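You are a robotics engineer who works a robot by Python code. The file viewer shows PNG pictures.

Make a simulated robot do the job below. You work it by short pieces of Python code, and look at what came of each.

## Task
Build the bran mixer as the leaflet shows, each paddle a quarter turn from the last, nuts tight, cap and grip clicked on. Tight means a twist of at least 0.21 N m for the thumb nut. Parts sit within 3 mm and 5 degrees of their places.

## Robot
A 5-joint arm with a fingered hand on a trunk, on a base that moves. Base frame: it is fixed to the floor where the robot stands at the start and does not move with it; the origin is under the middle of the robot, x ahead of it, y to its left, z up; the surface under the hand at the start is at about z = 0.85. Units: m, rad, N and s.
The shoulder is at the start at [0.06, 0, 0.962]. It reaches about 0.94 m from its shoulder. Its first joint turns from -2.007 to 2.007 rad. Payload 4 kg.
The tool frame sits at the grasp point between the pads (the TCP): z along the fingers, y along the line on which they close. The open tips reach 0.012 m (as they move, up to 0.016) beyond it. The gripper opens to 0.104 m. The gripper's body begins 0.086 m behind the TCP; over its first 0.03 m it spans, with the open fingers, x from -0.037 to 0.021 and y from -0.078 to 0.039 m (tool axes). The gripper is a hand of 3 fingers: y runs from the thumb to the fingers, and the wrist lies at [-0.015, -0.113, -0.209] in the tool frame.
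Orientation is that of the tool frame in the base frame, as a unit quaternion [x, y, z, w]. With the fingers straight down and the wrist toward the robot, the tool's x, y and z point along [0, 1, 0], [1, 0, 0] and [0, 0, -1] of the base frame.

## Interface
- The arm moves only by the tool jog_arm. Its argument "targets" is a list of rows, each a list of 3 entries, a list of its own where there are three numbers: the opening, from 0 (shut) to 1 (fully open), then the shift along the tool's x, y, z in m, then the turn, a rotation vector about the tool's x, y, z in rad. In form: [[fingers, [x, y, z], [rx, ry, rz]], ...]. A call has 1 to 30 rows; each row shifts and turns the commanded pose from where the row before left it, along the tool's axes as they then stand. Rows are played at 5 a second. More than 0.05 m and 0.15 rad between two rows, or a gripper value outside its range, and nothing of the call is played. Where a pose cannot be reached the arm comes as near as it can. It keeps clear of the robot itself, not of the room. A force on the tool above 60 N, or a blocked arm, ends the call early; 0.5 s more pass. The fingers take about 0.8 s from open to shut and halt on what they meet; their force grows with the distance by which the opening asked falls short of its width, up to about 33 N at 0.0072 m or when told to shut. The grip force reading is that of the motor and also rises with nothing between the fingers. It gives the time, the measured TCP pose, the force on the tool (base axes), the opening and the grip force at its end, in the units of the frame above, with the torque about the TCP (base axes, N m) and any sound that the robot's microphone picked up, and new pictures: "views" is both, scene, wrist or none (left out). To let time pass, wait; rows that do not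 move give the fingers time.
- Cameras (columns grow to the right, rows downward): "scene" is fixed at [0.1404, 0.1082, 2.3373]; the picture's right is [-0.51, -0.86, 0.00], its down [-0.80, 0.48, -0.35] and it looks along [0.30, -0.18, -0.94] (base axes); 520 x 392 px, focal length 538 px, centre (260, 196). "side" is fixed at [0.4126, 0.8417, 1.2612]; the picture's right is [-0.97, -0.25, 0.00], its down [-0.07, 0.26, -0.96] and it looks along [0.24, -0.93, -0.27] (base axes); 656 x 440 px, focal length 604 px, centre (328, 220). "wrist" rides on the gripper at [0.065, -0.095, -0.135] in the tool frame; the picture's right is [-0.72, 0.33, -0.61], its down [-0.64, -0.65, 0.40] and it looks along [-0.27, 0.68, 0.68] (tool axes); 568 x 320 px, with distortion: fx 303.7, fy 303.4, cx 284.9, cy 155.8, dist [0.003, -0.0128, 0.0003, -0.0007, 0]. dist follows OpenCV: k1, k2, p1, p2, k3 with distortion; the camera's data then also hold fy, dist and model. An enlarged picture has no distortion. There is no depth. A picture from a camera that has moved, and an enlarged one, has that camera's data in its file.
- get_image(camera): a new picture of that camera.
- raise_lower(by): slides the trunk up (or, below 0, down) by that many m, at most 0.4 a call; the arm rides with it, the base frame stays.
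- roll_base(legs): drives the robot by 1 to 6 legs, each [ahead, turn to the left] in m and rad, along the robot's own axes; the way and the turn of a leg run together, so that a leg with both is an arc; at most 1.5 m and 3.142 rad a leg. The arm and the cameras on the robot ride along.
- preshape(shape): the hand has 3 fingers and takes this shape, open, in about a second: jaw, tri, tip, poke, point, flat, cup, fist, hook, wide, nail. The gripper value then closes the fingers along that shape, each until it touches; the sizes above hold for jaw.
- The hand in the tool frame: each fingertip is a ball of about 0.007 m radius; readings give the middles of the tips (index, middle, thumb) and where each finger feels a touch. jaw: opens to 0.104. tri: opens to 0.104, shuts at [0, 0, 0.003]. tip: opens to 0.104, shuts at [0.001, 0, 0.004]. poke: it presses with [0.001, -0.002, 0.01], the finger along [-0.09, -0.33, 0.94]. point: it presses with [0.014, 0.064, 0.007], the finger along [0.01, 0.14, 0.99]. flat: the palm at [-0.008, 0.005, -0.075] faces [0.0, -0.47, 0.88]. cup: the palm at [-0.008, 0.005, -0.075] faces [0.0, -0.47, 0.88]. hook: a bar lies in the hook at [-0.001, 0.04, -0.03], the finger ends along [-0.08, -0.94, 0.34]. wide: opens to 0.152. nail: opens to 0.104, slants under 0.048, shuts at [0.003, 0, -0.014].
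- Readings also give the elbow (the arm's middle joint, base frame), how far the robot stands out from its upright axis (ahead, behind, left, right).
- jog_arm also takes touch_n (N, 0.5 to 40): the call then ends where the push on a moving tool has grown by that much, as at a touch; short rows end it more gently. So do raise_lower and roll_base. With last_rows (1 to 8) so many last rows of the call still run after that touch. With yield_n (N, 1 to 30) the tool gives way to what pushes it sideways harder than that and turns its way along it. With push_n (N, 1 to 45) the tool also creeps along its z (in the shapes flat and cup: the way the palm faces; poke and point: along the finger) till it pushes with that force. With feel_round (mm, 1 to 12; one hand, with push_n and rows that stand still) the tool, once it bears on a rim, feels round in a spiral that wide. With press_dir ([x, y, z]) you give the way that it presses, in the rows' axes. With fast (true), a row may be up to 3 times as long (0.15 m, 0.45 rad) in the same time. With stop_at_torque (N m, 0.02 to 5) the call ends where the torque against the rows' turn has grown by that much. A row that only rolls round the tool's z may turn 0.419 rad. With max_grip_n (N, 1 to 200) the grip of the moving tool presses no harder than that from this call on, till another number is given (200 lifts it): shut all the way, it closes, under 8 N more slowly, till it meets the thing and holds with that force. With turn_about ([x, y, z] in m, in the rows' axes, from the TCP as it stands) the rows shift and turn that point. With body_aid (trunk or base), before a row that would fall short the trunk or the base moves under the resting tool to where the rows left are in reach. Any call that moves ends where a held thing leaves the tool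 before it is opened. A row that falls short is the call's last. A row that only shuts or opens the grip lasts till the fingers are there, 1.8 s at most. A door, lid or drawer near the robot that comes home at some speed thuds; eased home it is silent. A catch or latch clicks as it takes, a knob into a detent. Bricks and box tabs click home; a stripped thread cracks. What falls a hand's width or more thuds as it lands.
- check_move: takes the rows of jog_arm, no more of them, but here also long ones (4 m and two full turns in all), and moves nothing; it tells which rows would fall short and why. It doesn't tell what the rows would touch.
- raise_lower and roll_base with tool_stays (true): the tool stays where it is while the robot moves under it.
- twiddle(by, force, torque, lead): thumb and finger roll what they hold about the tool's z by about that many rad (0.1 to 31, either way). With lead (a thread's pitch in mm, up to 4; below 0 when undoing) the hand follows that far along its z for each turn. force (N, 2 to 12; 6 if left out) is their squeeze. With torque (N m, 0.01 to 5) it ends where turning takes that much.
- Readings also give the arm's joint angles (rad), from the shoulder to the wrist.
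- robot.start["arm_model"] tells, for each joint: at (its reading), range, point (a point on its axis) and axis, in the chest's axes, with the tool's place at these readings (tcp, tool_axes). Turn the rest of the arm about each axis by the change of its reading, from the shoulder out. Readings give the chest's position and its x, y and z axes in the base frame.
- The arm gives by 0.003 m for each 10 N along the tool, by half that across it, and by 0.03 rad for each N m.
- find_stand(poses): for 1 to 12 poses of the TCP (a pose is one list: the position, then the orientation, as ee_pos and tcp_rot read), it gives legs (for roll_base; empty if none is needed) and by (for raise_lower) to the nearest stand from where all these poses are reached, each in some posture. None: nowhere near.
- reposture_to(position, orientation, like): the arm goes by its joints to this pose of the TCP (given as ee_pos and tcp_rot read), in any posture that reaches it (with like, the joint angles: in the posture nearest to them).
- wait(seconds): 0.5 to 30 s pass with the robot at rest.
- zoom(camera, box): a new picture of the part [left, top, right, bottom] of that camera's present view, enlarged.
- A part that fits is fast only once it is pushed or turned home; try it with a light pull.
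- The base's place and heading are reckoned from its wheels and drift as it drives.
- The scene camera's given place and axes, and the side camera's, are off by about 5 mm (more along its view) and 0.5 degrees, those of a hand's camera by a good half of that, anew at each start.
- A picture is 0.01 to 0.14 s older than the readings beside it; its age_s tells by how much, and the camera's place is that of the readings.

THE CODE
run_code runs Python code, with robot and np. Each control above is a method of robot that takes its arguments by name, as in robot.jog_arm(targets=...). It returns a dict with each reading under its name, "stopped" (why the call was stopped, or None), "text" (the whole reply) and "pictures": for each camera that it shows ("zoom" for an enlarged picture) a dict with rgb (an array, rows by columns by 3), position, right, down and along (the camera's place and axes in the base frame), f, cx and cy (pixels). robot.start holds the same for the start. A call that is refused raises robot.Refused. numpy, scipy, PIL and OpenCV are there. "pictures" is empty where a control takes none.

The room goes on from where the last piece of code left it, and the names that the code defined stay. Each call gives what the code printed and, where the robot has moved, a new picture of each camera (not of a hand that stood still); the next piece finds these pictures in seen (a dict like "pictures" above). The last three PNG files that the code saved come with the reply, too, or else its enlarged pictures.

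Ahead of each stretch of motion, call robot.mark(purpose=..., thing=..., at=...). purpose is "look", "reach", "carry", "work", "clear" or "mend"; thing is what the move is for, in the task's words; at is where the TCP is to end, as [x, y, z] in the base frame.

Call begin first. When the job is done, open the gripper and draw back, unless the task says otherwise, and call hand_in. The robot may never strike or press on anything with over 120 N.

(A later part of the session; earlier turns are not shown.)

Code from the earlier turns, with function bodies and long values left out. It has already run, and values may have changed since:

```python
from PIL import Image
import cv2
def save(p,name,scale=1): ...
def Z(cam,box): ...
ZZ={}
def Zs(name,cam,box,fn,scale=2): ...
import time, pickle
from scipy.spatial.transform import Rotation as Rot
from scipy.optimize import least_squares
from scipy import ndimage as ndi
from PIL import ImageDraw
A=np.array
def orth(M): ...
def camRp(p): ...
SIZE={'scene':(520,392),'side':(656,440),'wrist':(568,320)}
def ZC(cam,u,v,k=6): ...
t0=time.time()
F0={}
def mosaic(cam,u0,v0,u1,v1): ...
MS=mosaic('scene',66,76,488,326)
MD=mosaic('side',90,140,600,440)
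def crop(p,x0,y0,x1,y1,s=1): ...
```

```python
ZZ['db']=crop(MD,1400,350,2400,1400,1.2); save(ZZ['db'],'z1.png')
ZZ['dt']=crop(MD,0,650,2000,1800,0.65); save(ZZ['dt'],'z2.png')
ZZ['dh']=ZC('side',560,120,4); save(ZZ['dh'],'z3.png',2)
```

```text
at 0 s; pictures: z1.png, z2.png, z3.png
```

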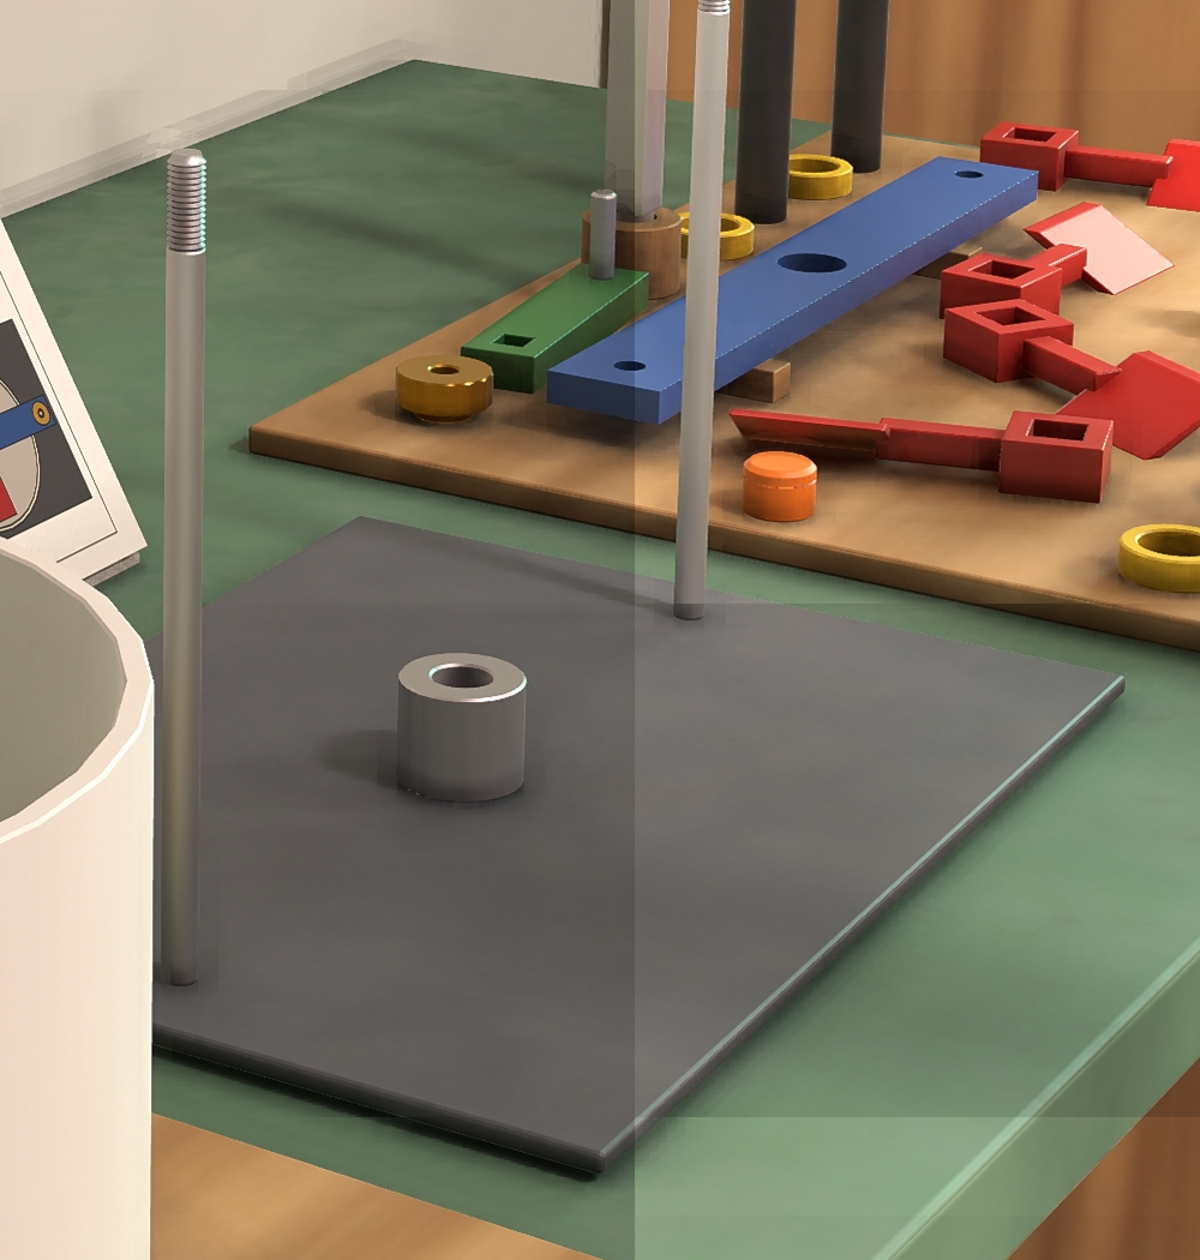

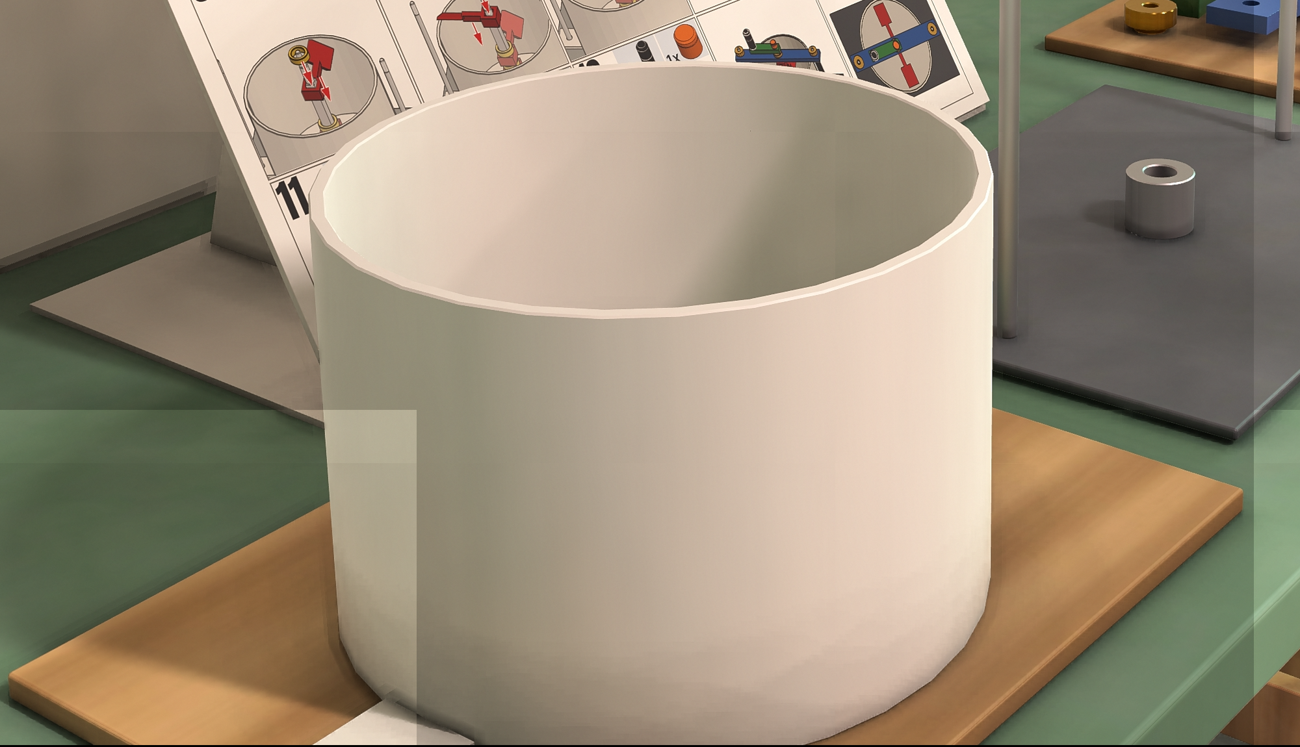

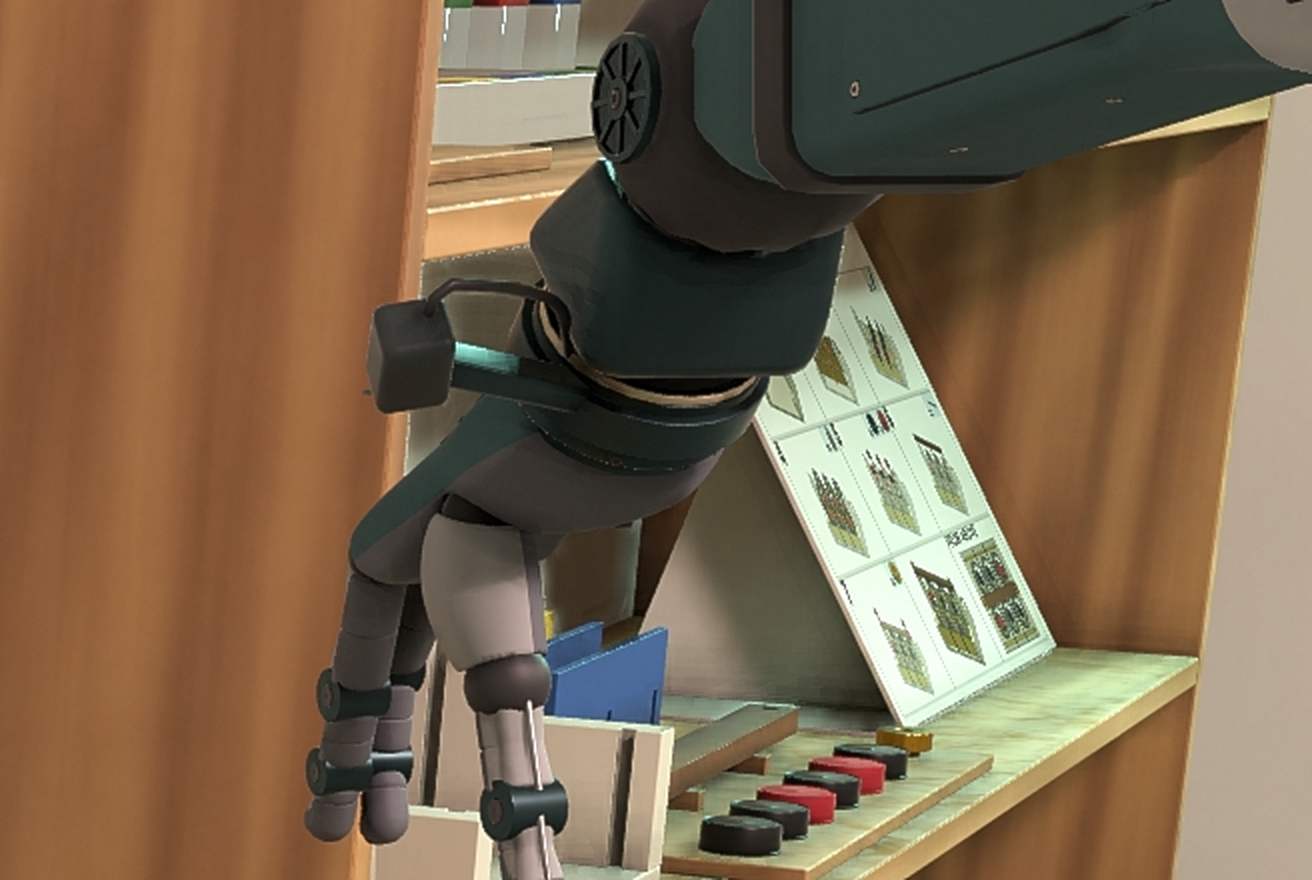

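```python
ZZ['w1']=ZC('wrist',120,80,2.3); save(ZZ['w1'],'z1.png',2)
ZZ['w2']=ZC('wrist',120,240,2.3); save(ZZ['w2'],'z2.png',2)
ZZ['w3']=ZC('wrist',280,230,1.7); save(ZZ['w3'],'z3.png',2)
for k in ['w1','w2','w3']: print({a:b for a,b in ZZ[k].items() if a!='rgb'})
```

```text
{'position': array([ 0.317 , -0.4676,  1.154 ]), 'right': array([-0.5514, -0.5591,  0.6192]), 'down': array([-0.8341,  0.3816, -0.3982]), 'along': array([-0.0137, -0.736 , -0.6768]), 'f': 686.1, 'cx': 652.2, 'cy': 333.0, 'age_s': 0.019, 'cam': 'wrist'}
{'position': array([ 0.317 , -0.4676,  1.154 ]), 'right': array([-0.5514, -0.5591,  0.6192]), 'down': array([-0.8341,  0.3816, -0.3982]), 'along': array([-0.0137, -0.736 , -0.6768]), 'f': 686.6, 'cx': 652.5, 'cy': -33.1, 'age_s': 0.019, 'cam': 'wrist'}
{'position': array([ 0.317 , -0.4676,  1.154 ]), 'right': array([-0.5514, -0.5591,  0.6192]), 'down': array([-0.8341,  0.3816, -0.3982]), 'along': array([-0.0137, -0.736 , -0.6768]), 'f': 513.0, 'cx': 291.9, 'cy': 40.6, 'age_s': 0.019, 'cam': 'wrist'}
at 0 s; pictures: z1.png, z2.png, z3.png
```

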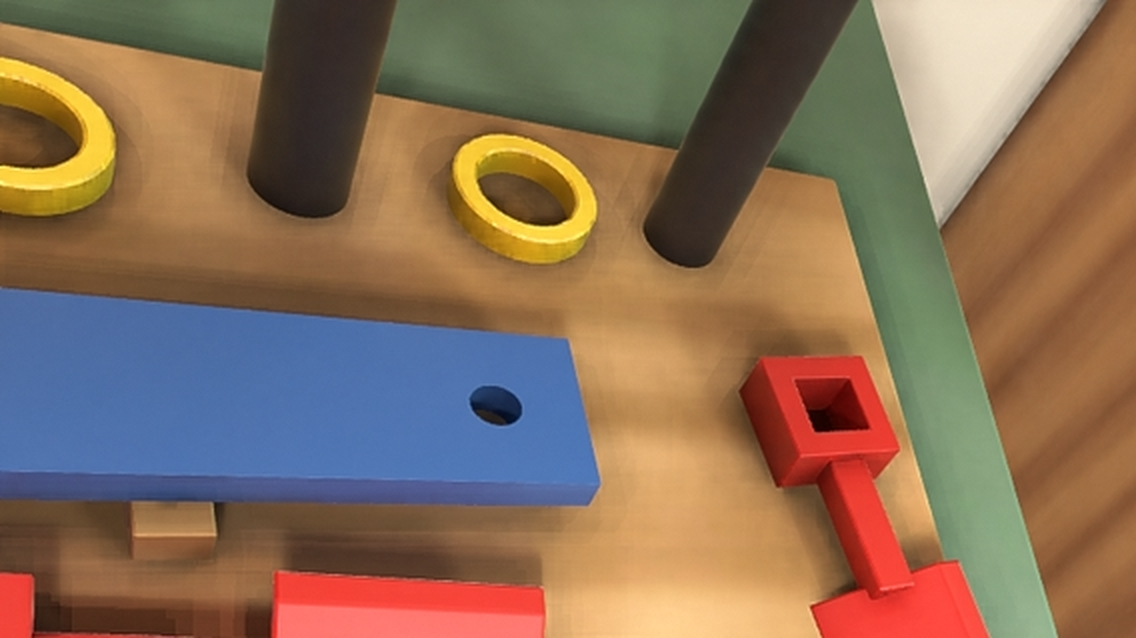

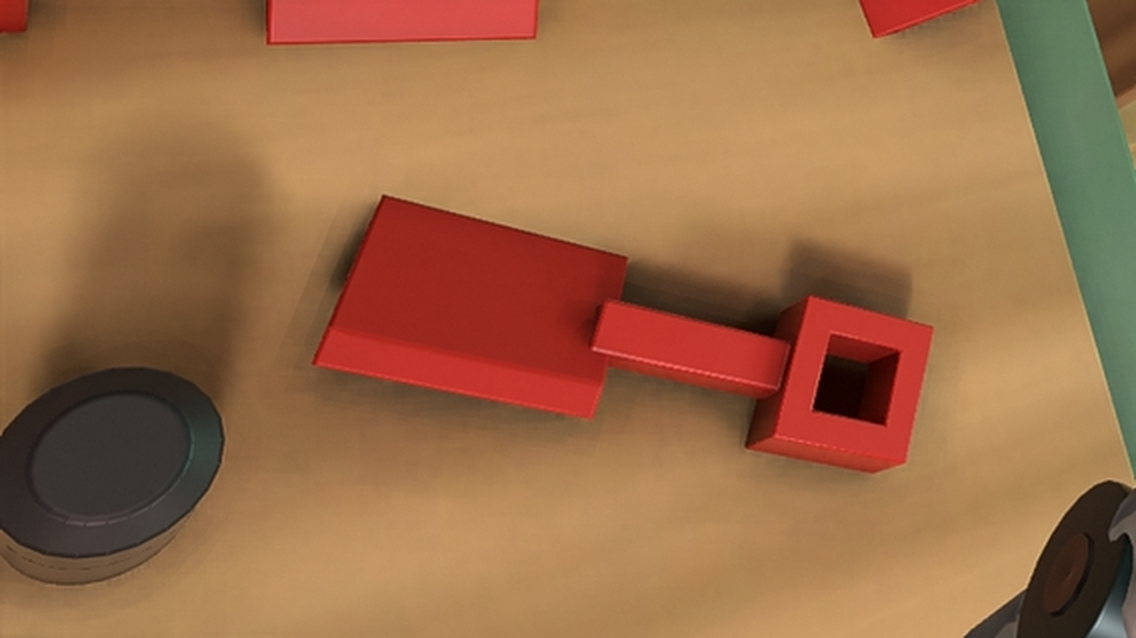

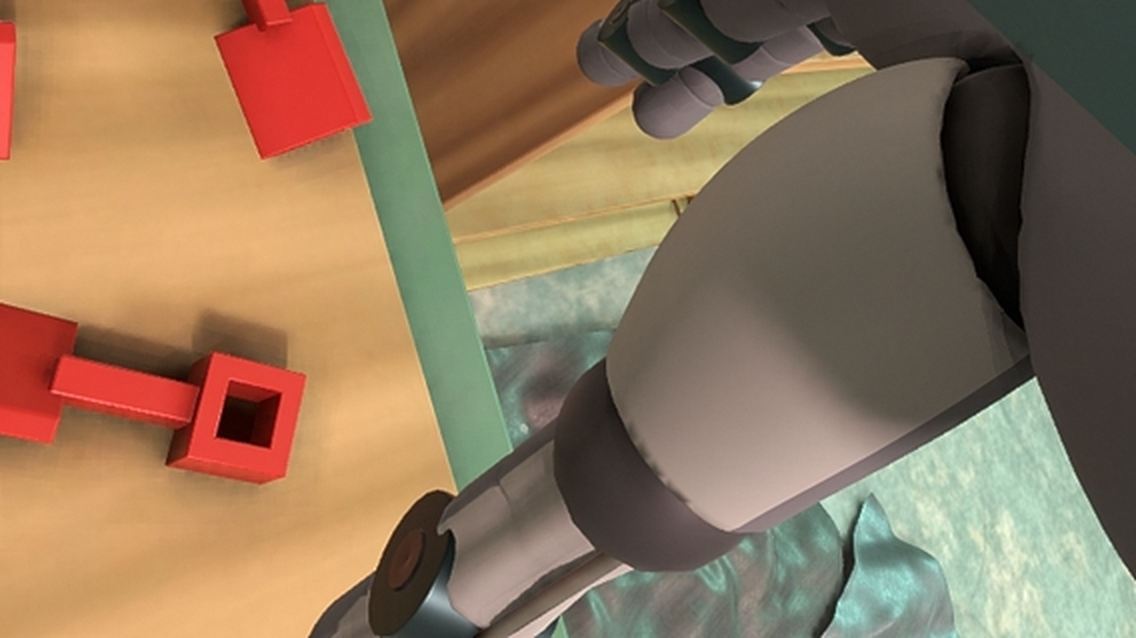

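```python
S0=robot.start
def pose_of(r): return A(r['ee_pos'],float), Rot.from_quat(r['tcp_rot']).as_matrix()
for k in ['tub','base']: ZZ[k]['cam']='scene'
ZZ['sideparts']['cam']='side'
obs=[]
def add(pic,s,d):
    p=ZZ[pic]
    for n,(u,v) in d.items():
        obs.append((p['cam'],n,(u/s-p['cx'])/p['f'],(v/s-p['cy'])/p['f'],p['f']*s))
add('bs',1,dict(bL=(235,529),bC=(569,468),bR=(900,409),bc1=(179,492),bc2=(199,580),bc3=(931,359),bc4=(957,443),sl1=(881,108),sl2=(1099,70),sh=(633,91),pin=(468,314),R1=(274,995),R2=(761,960),R3=(670,303),R4=(891,255),n1=(158,417),n2=(626,944),bush=(473,984),grip=(836,767),cap=(170,716),B1=(26,351),B2=(220,1152),B3=(1080,165),P4=(1084,358),P3=(703,571),P2=(599,645),P1=(378,826)))
add('a',2,dict(bL=(306,489),bC=(610,317),bR=(871,171),bc1=(169,496),bc2=(357,532),bc3=(822,141),bc4=(986,165),pin=(263,201),cap=(557,646),P1=(1021,596),P2=(947,406),P3=(932,328),P4=(978,103),R4=(619,155)))
add('b',2,dict(R1=(499,779),R2=(955,524),n2=(795,552),bush=(714,627),grip=(728,214),P5=(994,264)))
add('c',2,dict(sh=(522,134),sl1=(735,315),sl2=(896,258),sR=(630,544)))
add('db',1,dict(sL=(187,153),boss=(462,675),n1=(444,370),B1=(250,428),p2=(360,517),p3=(1124,677),p4=(603,1157)))
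add('sideparts',2,dict(B2=(932,843)))
add('base',2,dict(sL=(110,308),sR=(883,158),boss=(507,378),p1=(56,201),p2=(841,52),p3=(977,603),p4=(157,773)))
add('w1',2,dict(bR=(496,405),bc3=(569,339),bc4=(600,485),R4=(524,188),P4=(831,404),B3=(835,180)))
add('w2',2,dict(P5=(857,380),grip=(111,459)))
add('tub',2,dict(T3=(949,708),T1=(112,231)))
add('dt',1,dict(T3=(1242,489),T1=(9,674)))
add('dh',2,dict(fi=(329,818),fm=(385,818)))
add('w3',2,dict(fi=(609,52),fm=(663,110)))
names=sorted({o[1] for o in obs})
NOM={c:camRp(S0['pictures'][c]) for c in ['scene','side','wrist']}
p0,R0=pose_of(S0)
groups=[['bL','bC','bR','bc1','bc2','bc3','bc4'],['sl1','sl2'],['R1','R2','R3','R4'],['n1','n2'],['B1','B2','B3','T1','T3'],['P1','P2','P3','P4','P5'],['sL','sR'],['p1','p2','p3','p4']]
def tri0(n):
    M=np.zeros((3,3));b=np.zeros(3)
    for c,m,x,y,f in obs:
        if m==n:
            R,p=NOM[c]; d=R@A([x,y,1]); d/=np.linalg.norm(d); Q=np.eye(3)-np.outer(d,d); M+=Q;b+=Q@p
    M[2,2]+=1e-4;b[2]+=1e-4*0.87
    return np.linalg.solve(M,b)
X0=np.concatenate([np.zeros(18)]+[tri0(n) for n in names])
def unpack(X):
    C={}
    for i,c in enumerate(['scene','side','wrist']):
        R,p=NOM[c]; C[c]=(R@Rot.from_rotvec(X[6*i:6*i+3]).as_matrix(),p+R@X[6*i+3:6*i+6])
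    return C,{n:X[18+3*i:21+3*i] for i,n in enumerate(names)}
def res(X):
    C,L=unpack(X); r=[]
    for c,n,x,y,f in obs:
        R,p=C[c]; q=R.T@(L[n]-p); r+=[(q[0]/q[2]-x)*f/1.5,(q[1]/q[2]-y)*f/1.5]
    for i,k in enumerate([1,1,.6]):
        r+=list(X[6*i:6*i+3]/(0.006*k))+list(X[6*i+3:6*i+6]/(A([.004,.004,.008])*k))
    for g in groups:
        z=A([L[n][2] for n in g]); r+=list((z-z.mean())/0.0002)
    for n,t in zip(['fi','fm'],S0['fingertips']): r+=list((L[n]-(p0+R0@A(t)))/0.001)
    return A(r)
sol=least_squares(res,X0,loss='soft_l1'); C,L=unpack(sol.x)
print(sol.x[:18].reshape(3,6)); rr=res(sol.x)[:2*len(obs)].reshape(-1,2)*1.5
print('rms',rr.std(),[(o[0],o[1],q.round(1)) for o,q in zip(obs,rr) if np.abs(q).max()>2.5])
for n in names: print(n,L[n])
```

```text
[[-0.0052 -0.0042 -0.0012 -0.0003  0.0011  0.0068]
 [ 0.0079  0.0013  0.0006  0.     -0.0009 -0.0094]
 [-0.0029  0.0029 -0.0039  0.0014 -0.0025  0.0043]]
rms 0.8641750359805037 [('side', 'R4', array([-7.6, -0.5]))]
B1 [ 0.6456 -0.3455  0.8571]
B2 [ 0.3453 -0.237   0.8571]
B3 [ 0.5021 -0.7412  0.8571]
P1 [ 0.4145 -0.3488  0.8742]
P2 [ 0.4303 -0.4581  0.8742]
P3 [ 0.4347 -0.5084  0.8743]
P4 [ 0.4313 -0.6831  0.8744]
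P5 [ 0.2875 -0.5916  0.8742]
R1 [ 0.3819 -0.2833  0.8673]
R2 [ 0.303  -0.4411  0.8671]
R3 [ 0.5328 -0.5649  0.8672]
R4 [ 0.5052 -0.649   0.8672]
T1 [0.8274 0.317  0.8572]
T3 [0.4837 0.1181 0.8572]
bC [ 0.4938 -0.4881  0.8779]
bL [ 0.5373 -0.3672  0.8779]
bR [ 0.4503 -0.6089  0.8779]
bc1 [ 0.5602 -0.3574  0.8779]
bc2 [ 0.5262 -0.3446  0.878 ]
bc3 [ 0.4611 -0.6312  0.8778]
bc4 [ 0.4276 -0.6185  0.8779]
boss [ 0.5467 -0.105   0.8818]
bush [ 0.3476 -0.3444  0.8757]
cap [ 0.4887 -0.3075  0.8728]
fi [ 0.3168 -0.6326  1.0162]
fm [ 0.3005 -0.6379  1.0157]
grip [ 0.3432 -0.4914  0.9076]
n1 [ 0.5921 -0.3693  0.8717]
n2 [ 0.3322 -0.4014  0.8718]
p1 [0.6993 0.0002 0.8548]
p2 [ 0.6014 -0.2824  0.8548]
p3 [ 0.3945 -0.2112  0.8548]
p4 [0.4911 0.072  0.8547]
pin [ 0.5596 -0.4833  0.8977]
sL [0.5884 0.0162 1.038 ]
sR [ 0.505  -0.2258  1.0382]
sh [ 0.5537 -0.5137  1.0555]
sl1 [ 0.5196 -0.609   1.0059]
sl2 [ 0.4923 -0.6842  1.006 ]
at 0 s; pictures: none, as the robot has not moved
```

```python
CAL={c:sol.x[6*i:6*i+6].copy() for i,c in enumerate(['scene','side','wrist'])}
ODO=np.zeros(4)  # dx,dy,dz,dtheta about PIV : odom->world
PIV=A([0.5,-0.2,0])
def Rz(a): return Rot.from_rotvec([0,0,a]).as_matrix()
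def o2w(p,R=None,o=None):
    o=ODO if o is None else o
    q=Rz(o[3])@(A(p)-PIV)+PIV+o[:3]
    return q if R is None else (q,Rz(o[3])@R)
def w2o(p,R=None,o=None):
    o=ODO if o is None else o
    q=Rz(-o[3])@(A(p)-PIV-o[:3])+PIV
    return q if R is None else (q,Rz(-o[3])@R)
def cam(p):
    if 'Rp' in p: return p['Rp']
    R,t=camRp(p); x=CAL[p['cam']]
    R,t=R@Rot.from_rotvec(x[:3]).as_matrix(),t+R@x[3:]
    if p['cam']=='wrist': t,R=o2w(t,R,p.get('odo'))
    return R,t
def proj(p,P):
    R,t=cam(p); q=(np.atleast_2d(P)-t)@R
    return np.stack([q[:,0]/q[:,2]*p['f']+p['cx'],q[:,1]/q[:,2]*p['f']+p['cy']],1)
def ray(p,u,v):
    R,t=cam(p); d=R@A([(u-p['cx'])/p['f'],(v-p['cy'])/p['f'],1]); return t,d/np.linalg.norm(d)
def onz(p,u,v,z,s=1):
    t,d=ray(p,u/s,v/s); return t+d*(z-t[2])/d[2]
def tri(*ob):
    M=np.zeros((3,3));b=np.zeros(3)
    for p,u,v in ob:
        t,d=ray(p,u,v); Q=np.eye(3)-np.outer(d,d); M+=Q;b+=Q@t
    X=np.linalg.solve(M,b); return X,[float(np.linalg.norm(np.cross(ray(p,u,v)[1],X-ray(p,u,v)[0]))) for p,u,v in ob]
def circ(c,r,R=np.eye(3),a0=0,a1=2*np.pi,n=48):
    a=np.linspace(a0,a1,n); return A(c)+r*(np.outer(np.cos(a),R[:,0])+np.outer(np.sin(a),R[:,1]))
def seg(a,b,n=12,m=0.08):
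    s=np.linspace(m,1-m,n)[:,None]; return A(a)*(1-s)+A(b)*s
def poly(P,n=10,closed=True):
    return [seg(P[i],P[(i+1)%len(P)],n) for i in range(len(P)-(0 if closed else 1))]
def sil(p,a,b,r,n=14,r2=None):
    a,b=A(a),A(b); t=cam(p)[1]; ax=(b-a)/np.linalg.norm(b-a); v=t-a; v=v-ax*(v@ax); D=np.linalg.norm(v); v/=D; w=np.cross(ax,v)
    r2=r if r2 is None else r2
    return [seg(a+r*(r/D*v+s*np.sqrt(1-(r/D)**2)*w),b+r2*(r2/D*v+s*np.sqrt(1-(r2/D)**2)*w),n,0) for s in (1,-1)]
def arc(p,c,r,R=np.eye(3),half=1.4,back=False,n=24,off=0):
    v=R.T@(cam(p)[1]-A(c)); a=np.arctan2(v[1],v[0])+(np.pi if back else 0)+off
    return circ(c,r,R,a-half,a+half,n)
def sph(p,c,r,a0=0,a1=2*np.pi,n=30):
    R,t=cam(p); d=A(c)-t; d/=np.linalg.norm(d); x=R[:,0]-d*(R[:,0]@d); x/=np.linalg.norm(x)
    return circ(c,r,np.stack([x,np.cross(d,x),d],1),a0,a1,n)
def smooth(p):
    if '_g' not in p or p['_g'].shape!=p['rgb'].shape: p['_g']=cv2.GaussianBlur(p['rgb'].astype(np.float32),(0,0),0.7)
    return p['_g']
def edges(p,curves,w,thr=3):
    U=[];N=[]
    for c in curves:
        u=proj(p,c); t=np.gradient(u,axis=0); t/=np.linalg.norm(t,axis=1)[:,None]+1e-12; U.append(u);N.append(np.stack([-t[:,1],t[:,0]],1))
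    U=np.concatenate(U);N=np.concatenate(N); s=np.arange(-w-1,w+1.01,0.25); g=smooth(p); H,W=g.shape[:2]
    prof=0
    for k in (-1,0,1):
        Q=U[:,None]+N[:,None]*s[None,:,None]+k*np.stack([N[:,1],-N[:,0]],1)[:,None]-0.5
        prof=prof+np.stack([ndi.map_coordinates(g[...,i],[Q[...,1],Q[...,0]],order=1,mode='nearest') for i in range(3)],-1)/3
    d=np.linalg.norm(prof[:,8:]-prof[:,:-8],axis=2)/2; ss=s[4:-4]
    i=(d*np.exp(-0.5*(ss/(0.9*w))**2)).argmax(1); off=np.zeros(len(U))
    for j in range(len(U)):
        lo,hi=max(i[j]-5,0),min(i[j]+6,len(ss)); m=d[j,lo:hi]; m=np.maximum(m-0.7*m.max(),0); off[j]=(m*ss[lo:hi]).sum()/(m.sum()+1e-9)
    ok=(d[np.arange(len(U)),i]>thr)&(np.abs(off)<w-0.2)&(U[:,0]>3)&(U[:,0]<W-3)&(U[:,1]>3)&(U[:,1]<H-3)
    if 'mask' in p:
        ok&=p['mask'][np.clip(U[:,1].astype(int),0,H-1),np.clip(U[:,0].astype(int),0,W-1)]
    return U+N*off[:,None],N,ok
def fit(model,x0,pics,ws=(6,4,2.5,2),prior=None,thr=3,verbose=True):
    x=A(x0,float); x00=x.copy()
    for w in ws:
        E=[edges(p,model(x,p),w*p.get('wk',1),thr) for p in pics]
        def r_(x):
            out=[(((proj(p,np.concatenate(model(x,p)))-e[0])*e[1]).sum(1))[e[2]]/p.get('wk',1) for p,e in zip(pics,E)]
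            if prior is not None: out.append((x-x00)/A(prior)*0.5)
            return np.concatenate(out)
        s=least_squares(r_,x,loss='cauchy',f_scale=max(0.5,w/5),x_scale=0.001,diff_step=None); x=s.x
    r=r_(x)
    if verbose: print('fit n',[f"{int(e[2].sum())}/{len(e[2])}" for e in E],'med',round(float(np.median(np.abs(r))),2),'inl',round(float((np.abs(r)<1).mean()),2))
    return x
def overlay(p,curves,s=2,pad=25,box=None,col=(0,255,255),maxw=None):
    U=[proj(p,c) for c in curves]
    if box is None:
        V=np.concatenate(U); H,W=p['rgb'].shape[:2]; box=[max(V[:,0].min()-pad,0),max(V[:,1].min()-pad,0),min(V[:,0].max()+pad,W),min(V[:,1].max()+pad,H)]
    elif box=='all': box=[0,0,p['rgb'].shape[1],p['rgb'].shape[0]]
    if maxw: s=min(maxw/(box[2]-box[0]),maxw/(box[3]-box[1]))
    q=crop(p,*box,s); im=Image.fromarray(q['rgb']); d=ImageDraw.Draw(im)
    for c in curves:
        for u,v in proj(q,c): d.ellipse([u-1.4,v-1.4,u+0.4,v+0.4],fill=col)
    return A(im)
def hcat(ims):
    H=max(i.shape[0] for i in ims); return np.concatenate([np.pad(i,((0,H-i.shape[0]),(0,4),(0,0))) for i in ims],1)
def vcat(ims):
    W=max(i.shape[1] for i in ims); return np.concatenate([np.pad(i,((0,4),(0,W-i.shape[1]),(0,0))) for i in ims],0)
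ZB=0.8571; ZP=0.8548
tz=ZZ['tub']
print('hole',onz(tz,519,460,ZB+0.004,2),'ear',onz(tz,842,408,ZB+0.005,2),[onz(tz,u,v,ZB+.005,2) for u,v in [(880,358),(890,444),(146,477),(151,566)]])
print(tri((tz,435/2,372/2),(ZZ['dt'],651,180)))
def m_rim(x,p):
    c=A([x[0],x[1],x[2]])
    if p['cam']=='scene': return [circ(c,x[3],n=90),circ(c,x[4],n=90)]
    return [circ(c,x[3],n=90),circ(c,x[4],n=90)]+sil(p,[x[0],x[1],0.87],c-[0,0,.01],x[3])
c=onz(tz,519,460,ZB+0.004,2)
save(hcat([overlay(q,m_rim([c[0],c[1],0.995,0.103,0.099],q),maxw=650) for q in (MS,MD)]),'z1.png')
```

```text
hole [0.6559 0.2173 0.8611] ear [0.6092 0.098  0.8621] [array([0.6197, 0.0754, 0.8621]), array([0.5865, 0.0885, 0.8621]), array([0.7245, 0.3465, 0.8621]), array([0.6907, 0.3595, 0.8621])]
(array([0.6556, 0.2193, 0.9933]), [0.0008314363166053184, 0.0008314363166055385])
at 0 s; pictures: z1.png
```

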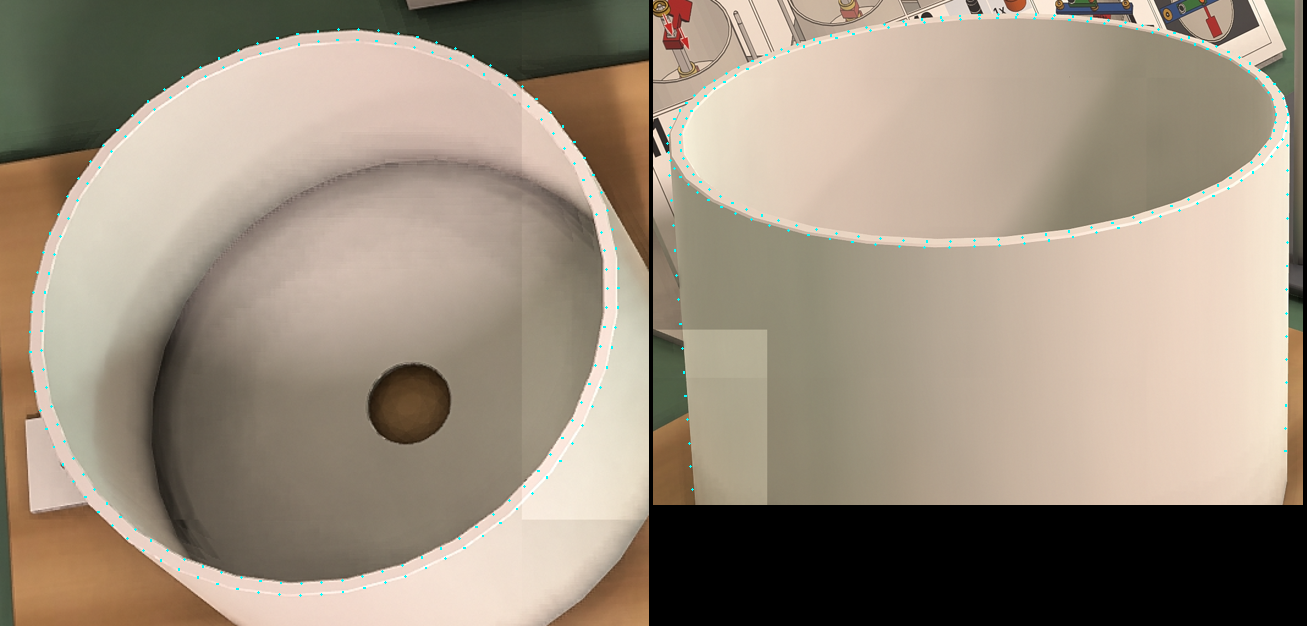

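```python
xr=fit(m_rim,[0.6559,0.2173,0.9945,0.103,0.099],[MS,MD],ws=(4,3,2.5)); print('rim',xr)
def m_floor(x,p):
    cx,cy,a,zf,ze,rh,re,Le,We=x; R=Rz(a); c=A([cx,cy,0]); e=lambda u,v:c+R@A([u,v,ze])
    return [circ([cx,cy,zf],rh),circ(e(-0.1281,0),re,n=24),seg(e(-Le,We),e(-Le,-We)),seg(e(Le,We),e(Le,-We)),seg(e(-Le,We),e(-0.105,We)),seg(e(-Le,-We),e(-0.105,-We)),seg(e(Le,-We),e(0.125,-We))]
xf=fit(m_floor,[0.6559,0.2173,np.radians(68.8),0.861,0.862,0.0158,0.0046,0.145,0.018],[MS],ws=(4,3,2),prior=[1,1,1,.001,.001,1,1,1,1]); print(xf,np.degrees(xf[2]))
def m_stud(x,p):
    return sil(p,[x[0],x[1],0.865],[x[0],x[1],1.012],x[2],n=30)
xsL=fit(m_stud,[0.5884,0.0162,0.004],[MS,MD],ws=(4,3,2)); xsR=fit(m_stud,[0.505,-0.2258,0.004],[MS,MD],ws=(4,3,2)); print(xsL,xsR,np.linalg.norm(xsL[:2]-xsR[:2]))
def m_tube(x,p,zb=None):
    c=A(x[:3]); return [arc(p,c,x[3],back=True),circ(c,x[4],n=30)]+sil(p,c-[0,0,.001],[c[0],c[1],zb],x[3])
xb=fit(lambda x,p:m_tube(x,p,0.857),[0.5467,-0.105,0.8818,0.015,0.0073],[MS,MD],ws=(4,3,2)); print('boss',xb)
DIM={}
for n,ro,ri,zb in [('R1',.015,.0105,.859),('R2',.015,.0105,.859),('R3',.015,.0105,.859),('R4',.015,.0105,.859),('n1',.0135,.004,.863),('n2',.0135,.004,.863),('bush',.015,.0073,.868),('sl1',.008,.0046,.87),('sl2',.008,.0046,.87)]:
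    DIM[n]=fit(lambda x,p:m_tube(x,p,zb),list(L[n])+[ro,ri],[MS,MD],ws=(3,2.5,2),verbose=False); print(n,DIM[n])
def zat(p,u,v,xy,s=1):
    t,d=ray(p,u/s,v/s); k=((A(xy[:2])-t[:2])@d[:2])/(d[:2]@d[:2]); return (t+k*d)[2]
def wid(p,du,P,s=1):
    R,t=cam(p); return du/s/p['f']*((A(P)-t)@R[:,2])
c_=ZZ['c']; a_=ZZ['a']; b_=ZZ['b']
print('shaft z',[round(zat(c_,u,v,L['sh'],2),4) for u,v in [(522,134),(520,190),(517,260),(513,407)]],'holder',zat(a_,310,240,L['sh'],2),'w',[round(wid(c_,d,L['sh'],2),4) for d in (43,65,69,99,64,35)])
print('thread',zat(c_,626,679,L['sR'],2),zat(c_,630,560,L['sR'],2))
print('cap',wid(a_,122,L['cap'],2),'grip',wid(b_,134,L['grip'],2),'bushsmall',wid(b_,130,L['bush'],2),zat(b_,708,680,L['bush'],2),'pin',wid(a_,41,L['pin'],2))
bs=ZZ['bs']
print('crank',[onz(bs,u,v,0.869) for u,v in [(225,380),(244,436),(477,311),(496,365),(267,400)]], zat(a_,103,446,onz(bs,267,400,0.869),2))
save(hcat([overlay(MS,m_floor(xf,MS),maxw=1000)]),'z1.png')
```

```text
fit n ['177/180', '191/208'] med 0.5 inl 0.84
rim [0.6554 0.2176 0.9955 0.103  0.0979]
fit n ['125/132'] med 0.11 inl 0.99
[0.6546 0.2174 1.2025 0.8637 0.8639 0.0158 0.0048 0.1453 0.0182] 68.8995983907752
fit n ['56/60', '57/60'] med 0.14 inl 0.95
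fit n ['58/60', '60/60'] med 0.13 inl 0.97
[0.5881 0.0168 0.0041] [ 0.505  -0.2265  0.004 ] 0.2571252567876503
fit n ['76/82', '82/82'] med 0.34 inl 0.96
boss [ 0.5464 -0.1047  0.8814  0.015   0.0071]
R1 [ 0.3816 -0.283   0.8665  0.0148  0.0105]
R2 [ 0.3025 -0.4414  0.8666  0.0148  0.0104]
R3 [ 0.533  -0.5653  0.8666  0.0148  0.0103]
R4 [ 0.5061 -0.6499  0.8667  0.0148  0.0103]
n1 [ 0.5917 -0.3693  0.8717  0.0141  0.0043]
n2 [ 0.3317 -0.4014  0.8715  0.0142  0.0044]
bush [ 0.3473 -0.3441  0.8756  0.0146  0.0068]
sl1 [ 0.5196 -0.6089  1.006   0.0087  0.0045]
sl2 [ 0.4923 -0.6842  1.0061  0.0087  0.0045]
shaft z [np.float64(1.0555), np.float64(1.0448), np.float64(1.0315), np.float64(1.0032)] holder 0.882134041970851 w [np.float64(0.0081), np.float64(0.0122), np.float64(0.013), np.float64(0.0187), np.float64(0.0121), np.float64(0.0066)]
thread 1.017501063127514 1.0358507737377507
cap 0.02027294332954353 grip 0.024652541900730494 bushsmall 0.021612089225230592 0.8663364996078319 pin 0.007803674582054568
crank [array([ 0.5925, -0.4004,  0.869 ]), array([ 0.5695, -0.3938,  0.869 ]), array([ 0.5673, -0.4989,  0.869 ]), array([ 0.545 , -0.4922,  0.869 ]), array([ 0.5774, -0.4095,  0.869 ])] 0.8698956798037084
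at 0 s; pictures: z1.png
```

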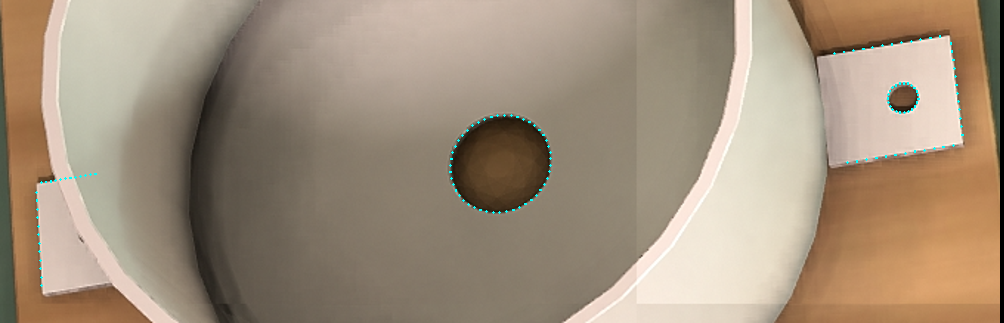

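```python
print(S0['tcp_rot'],S0['ee_pos'],S0['joint angles'],S0['robot x, y, heading'])
TA=np.radians(-19.8); Nn=A([np.cos(TA),np.sin(TA),0]); Ll=A([-np.sin(TA),np.cos(TA),0]); UP=A([0,0,1.])
def nl(P): return A([A(P)[:2]@Nn[:2],A(P)[:2]@Ll[:2]])
sc=dict(S0['pictures']['scene']); sc['cam']='scene'
print('edge',nl(onz(sc,78,318,0.849)),nl(onz(sc,488,247,0.849)),nl(onz(sc,432,79,0.849)))
print('cloth',[nl(onz(sc,u,v,0)) for u,v in [(482,250),(492,300),(520,345),(467,390),(520,355)]])
print('legs',[nl(onz(sc,u,v,0)) for u,v in [(150,337),(408,272)]])
def m_pad(x,p,dims=None):
    cx,cy,a,z,h,hi=x[:6]; R=Rz(a); c=A([cx,cy,z]); e=lambda u,v,w=0:c+R@A([u,v,w])
    out=poly([e(h,h),e(-h,h),e(-h,-h),e(h,-h)],8)+poly([e(hi,hi),e(-hi,hi),e(-hi,-hi),e(hi,-hi)],6)
    out+=[seg(e(0.016,s*x[6],-x[7]),e(0.044,s*x[6],-x[7])) for s in (1,-1)]
    return out
PAD={}
w2=ZZ['w2']
ims=[]
for n,a in [('P1',19),('P2',152),('P3',-96),('P4',-166),('P5',66)]:
    pics=[MS,MD] if n!='P5' else [w2,MD]
    x=fit(m_pad,[L[n][0],L[n][1],TA+np.radians(a),0.8742,0.013,0.007,0.0045,0.003],pics,ws=(4,3,2),prior=[1,1,1,.0005,.0005,.0005,.0005,.0005]); PAD[n]=x
    print(n,x,nl(x),round(np.degrees(x[2]-TA),1))
    ims.append(vcat([overlay(q,m_pad(x,q),maxw=260) for q in pics]))
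save(hcat(ims),'z2.png')
save(Z('scene',[300,200,520,392]),'z1.png',1.5)
```

```text
[0.983, 0.182, -0.004, 0.001] [0.2903, -0.5802, 1.0198] [1.218, 0.363, 0.0, 1.417, 0.0, 0.716, -0.014] [0.003, -0.0011, 0.001]
edge [0.3861 0.6013] [ 0.3643 -0.5543] [ 0.9249 -0.5635]
cloth [array([ 0.5095, -0.9268]), array([ 0.2902, -0.8959]), array([ 0.0895, -0.9477]), array([-0.0379, -0.6737]), array([ 0.0513, -0.9334])]
legs [array([0.4153, 0.568 ]), array([ 0.4764, -0.5761])]
fit n ['80/80', '80/80'] med 0.18 inl 0.99
P1 [ 0.4146 -0.3501 -0.0892  0.8736  0.0139  0.0075  0.0047  0.0031] [ 0.5086 -0.189 ] 14.7
fit n ['78/80', '69/80'] med 0.14 inl 0.97
P2 [ 0.4313 -0.4588  2.228   0.8736  0.014   0.0076  0.0087  0.0055] [ 0.5612 -0.2856] 147.5
fit n ['80/80', '77/80'] med 0.13 inl 0.98
P3 [ 0.4353 -0.5093 -2.023   0.8736  0.014   0.0075  0.0049  0.003 ] [ 0.5821 -0.3318] -96.1
fit n ['79/80', '80/80'] med 0.14 inl 1.0
P4 [ 0.4317 -0.6842 -3.3712  0.8738  0.014   0.0075  0.0048  0.0031] [ 0.6379 -0.4975] -173.4
fit n ['80/80', '79/80'] med 0.25 inl 0.95
P5 [ 0.2875 -0.5919  0.7432  0.8739  0.0139  0.0076  0.0057  0.0031] [ 0.471  -0.4595] 62.4
at 0 s; pictures: z2.png, z1.png
```

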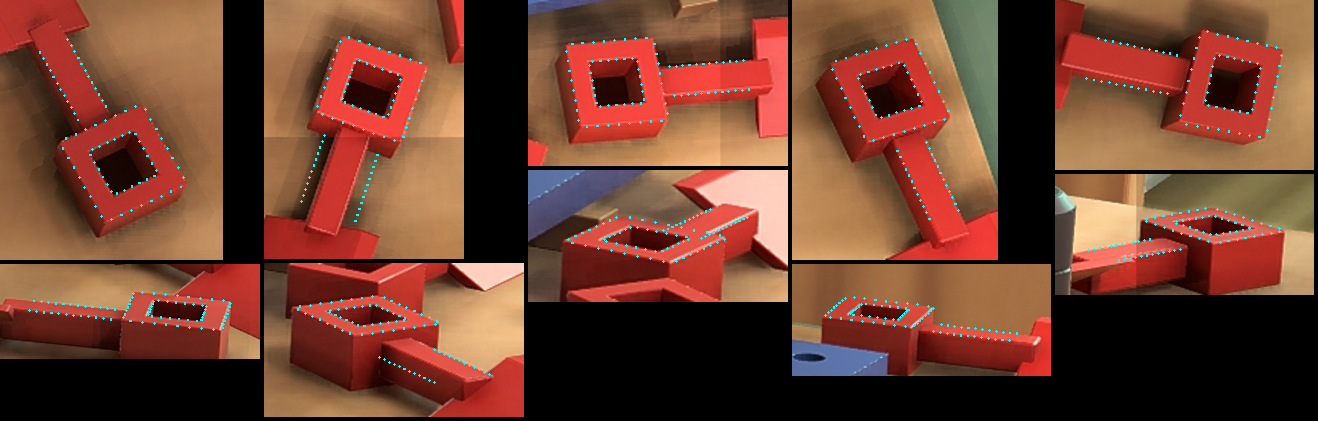

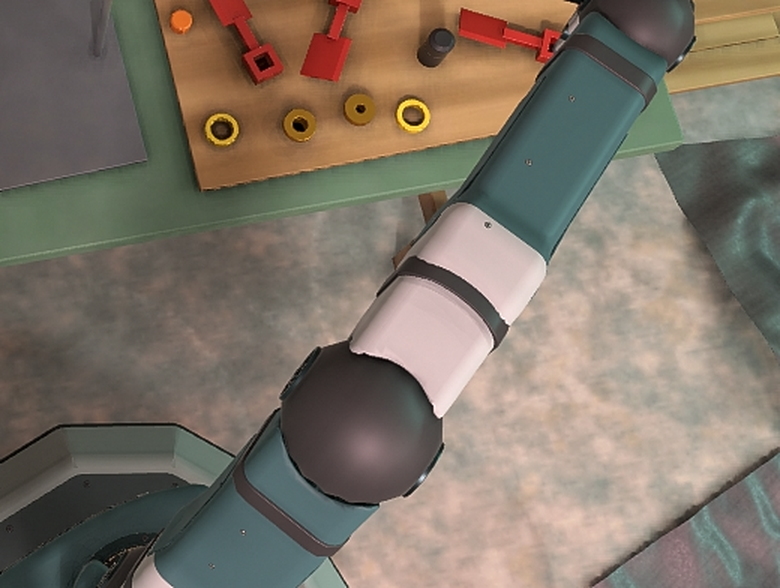

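```python
ST={'r':S0}
def upd(r,show=True):
    ST['r']=r
    if show:
        p,R=pose_of(r); pw=o2w(p)
        print('t',r['t'],'stop',r['stopped'],'| pw',pw,'F',r['ft_force'],'M',r['moment'],'gap',r['finger_gap'],'gf',r['finger_force'])
        ex=[l for l in r['text'].split('\n') if not any(l.startswith(k) for k in ['t:','ee_pos','tcp_rot','ft_force','moment','finger_gap','finger_force','shape','joint angles','elbow','trunk travel','robot x','stands out','chest'])]
        print('   ',' | '.join(ex))
    return r
robot.mark(purpose='reach',thing='tub',at=[0.574,0.158,0.93])
r=upd(robot.raise_lower(by=0.22)); print(r['text'])
r=upd(robot.roll_base(legs=[[0,float(np.radians(69.5))]])); print(r['text'])
```

```text
t 3.1 stop None | pw [ 0.289  -0.5794  1.239 ] F [-0.4, 0.2, 0.6] M [0.02, 0.02, -0.02] gap 0.1039 gf 0.1
    fingertips: [[0.0056, 0.0579, 0.0034], [-0.0107, 0.0584, 0.0042], [-0.0002, -0.0587, 0.002]]
t: 3.1
ee_pos: [0.289, -0.5794, 1.239]
tcp_rot: [0.983, 0.182, -0.004, 0.001]
ft_force: [-0.4, 0.2, 0.6]
moment: [0.02, 0.02, -0.02]
finger_gap: 0.1039
finger_force: 0.1
shape: jaw
fingertips: [[0.0056, 0.0579, 0.0034], [-0.0107, 0.0584, 0.0042], [-0.0002, -0.0587, 0.002]]
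joint angles: [1.218, 0.365, 0.0, 1.414, 0.0, 0.717, -0.014]
elbow: [0.1133, -0.144, 1.4855]
trunk travel left (down, up): [-0.695, 0.295]
robot x, y, heading: [0.003, -0.0011, 0.001]
stands out: [0.33, 0.286, 0.326, 0.658]
chest position: [0.0007, -0.0002, 1.1808]
chest axes: [[1.0, 0.0, 0.0], [0.0, 1.0, 0.0], [0.0, 0.0, 1.0]]
t 6.6 stop None | pw [0.6441 0.0672 1.2394] F [-0.7, -0.5, -0.4] M [0.0, 0.02, 0.01] gap 0.1039 gf 0.1
    fingertips: [[0.0056, 0.0579, 0.0034], [-0.0107, 0.0584, 0.0042], [-0.0002, -0.0587, 0.002]]
t: 6.6
ee_pos: [0.6441, 0.0672, 1.2394]
tcp_rot: [0.704, 0.71, -0.004, 0.003]
ft_force: [-0.7, -0.5, -0.4]
moment: [0.0, 0.02, 0.01]
finger_gap: 0.1039
finger_force: 0.1
shape: jaw
fingertips: [[0.0056, 0.0579, 0.0034], [-0.0107, 0.0584, 0.0042], [-0.0002, -0.0587, 0.002]]
joint angles: [1.218, 0.363, 0.0, 1.415, 0.0, 0.717, -0.014]
elbow: [0.1756, 0.0548, 1.4863]
trunk travel left (down, up): [-0.694, 0.296]
robot x, y, heading: [-0.001, -0.0015, 1.21]
stands out: [0.329, 0.286, 0.326, 0.658]
chest position: [0.0009, -0.0002, 1.1808]
chest axes: [[0.3507, 0.9365, 0.0], [-0.9365, 0.3507, 0.0002], [0.0002, -0.0001, 1.0]]
at 7 s; pictures: scene, wrist, side
```

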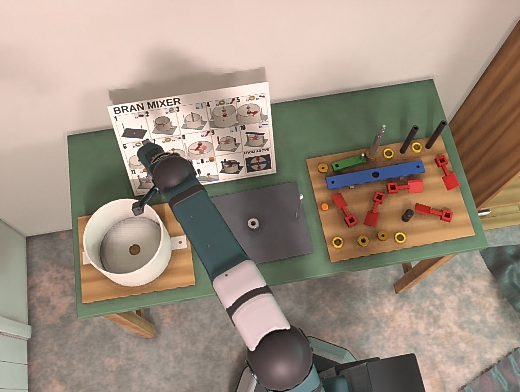

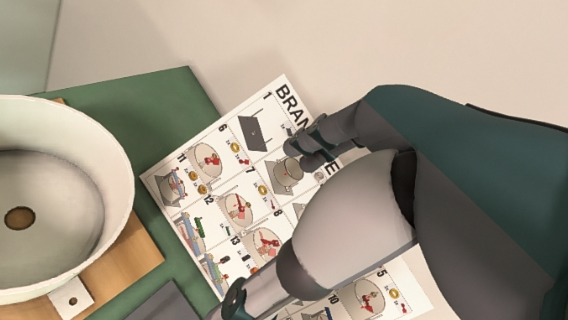

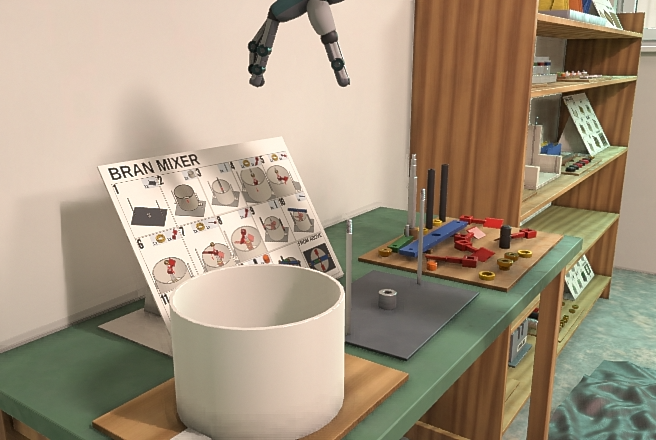

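```python
def Zp(camn,P,k=6):
    if camn=='wrist':
        p=robot.get_image(camera='wrist')['pictures']['wrist']
    else: p=S0['pictures'][camn]
    p=dict(p); p['cam']=camn; u,v=proj(p,P)[0]
    q=ZC(camn,u,v,k); q['odo']=ODO.copy(); return q
def tipsw(r=None):
    r=ST['r'] if r is None else r
    p,R=o2w(*pose_of(r)); return p+A(r['fingertips'])@R.T
T=tipsw(); print(T)
zs=Zp('side',T.mean(0)+[0,0,0.04],4)
zc=Zp('scene',T[0],6)
save(hcat([overlay(zs,[sph(zs,t,0.007) for t in T],box='all',s=1.6),overlay(zc,[sph(zc,t,0.007) for t in T[:2]],s=3,pad=50)]),'z1.png')
zw=ZC('wrist',120,220,1.7); zw['odo']=ODO.copy()
save(overlay(zw,m_rim(xr,dict(cam='scene'))+m_floor(xf,zw),box='all'),'z2.png')
zl=ZC('wrist',240,190,2.2); save(zl,'z3.png',2)
```

```text
[[0.7019 0.0733 1.2359]
 [0.7026 0.057  1.2352]
 [0.5854 0.0665 1.2375]]
at 7 s; pictures: z1.png, z2.png, z3.png
```

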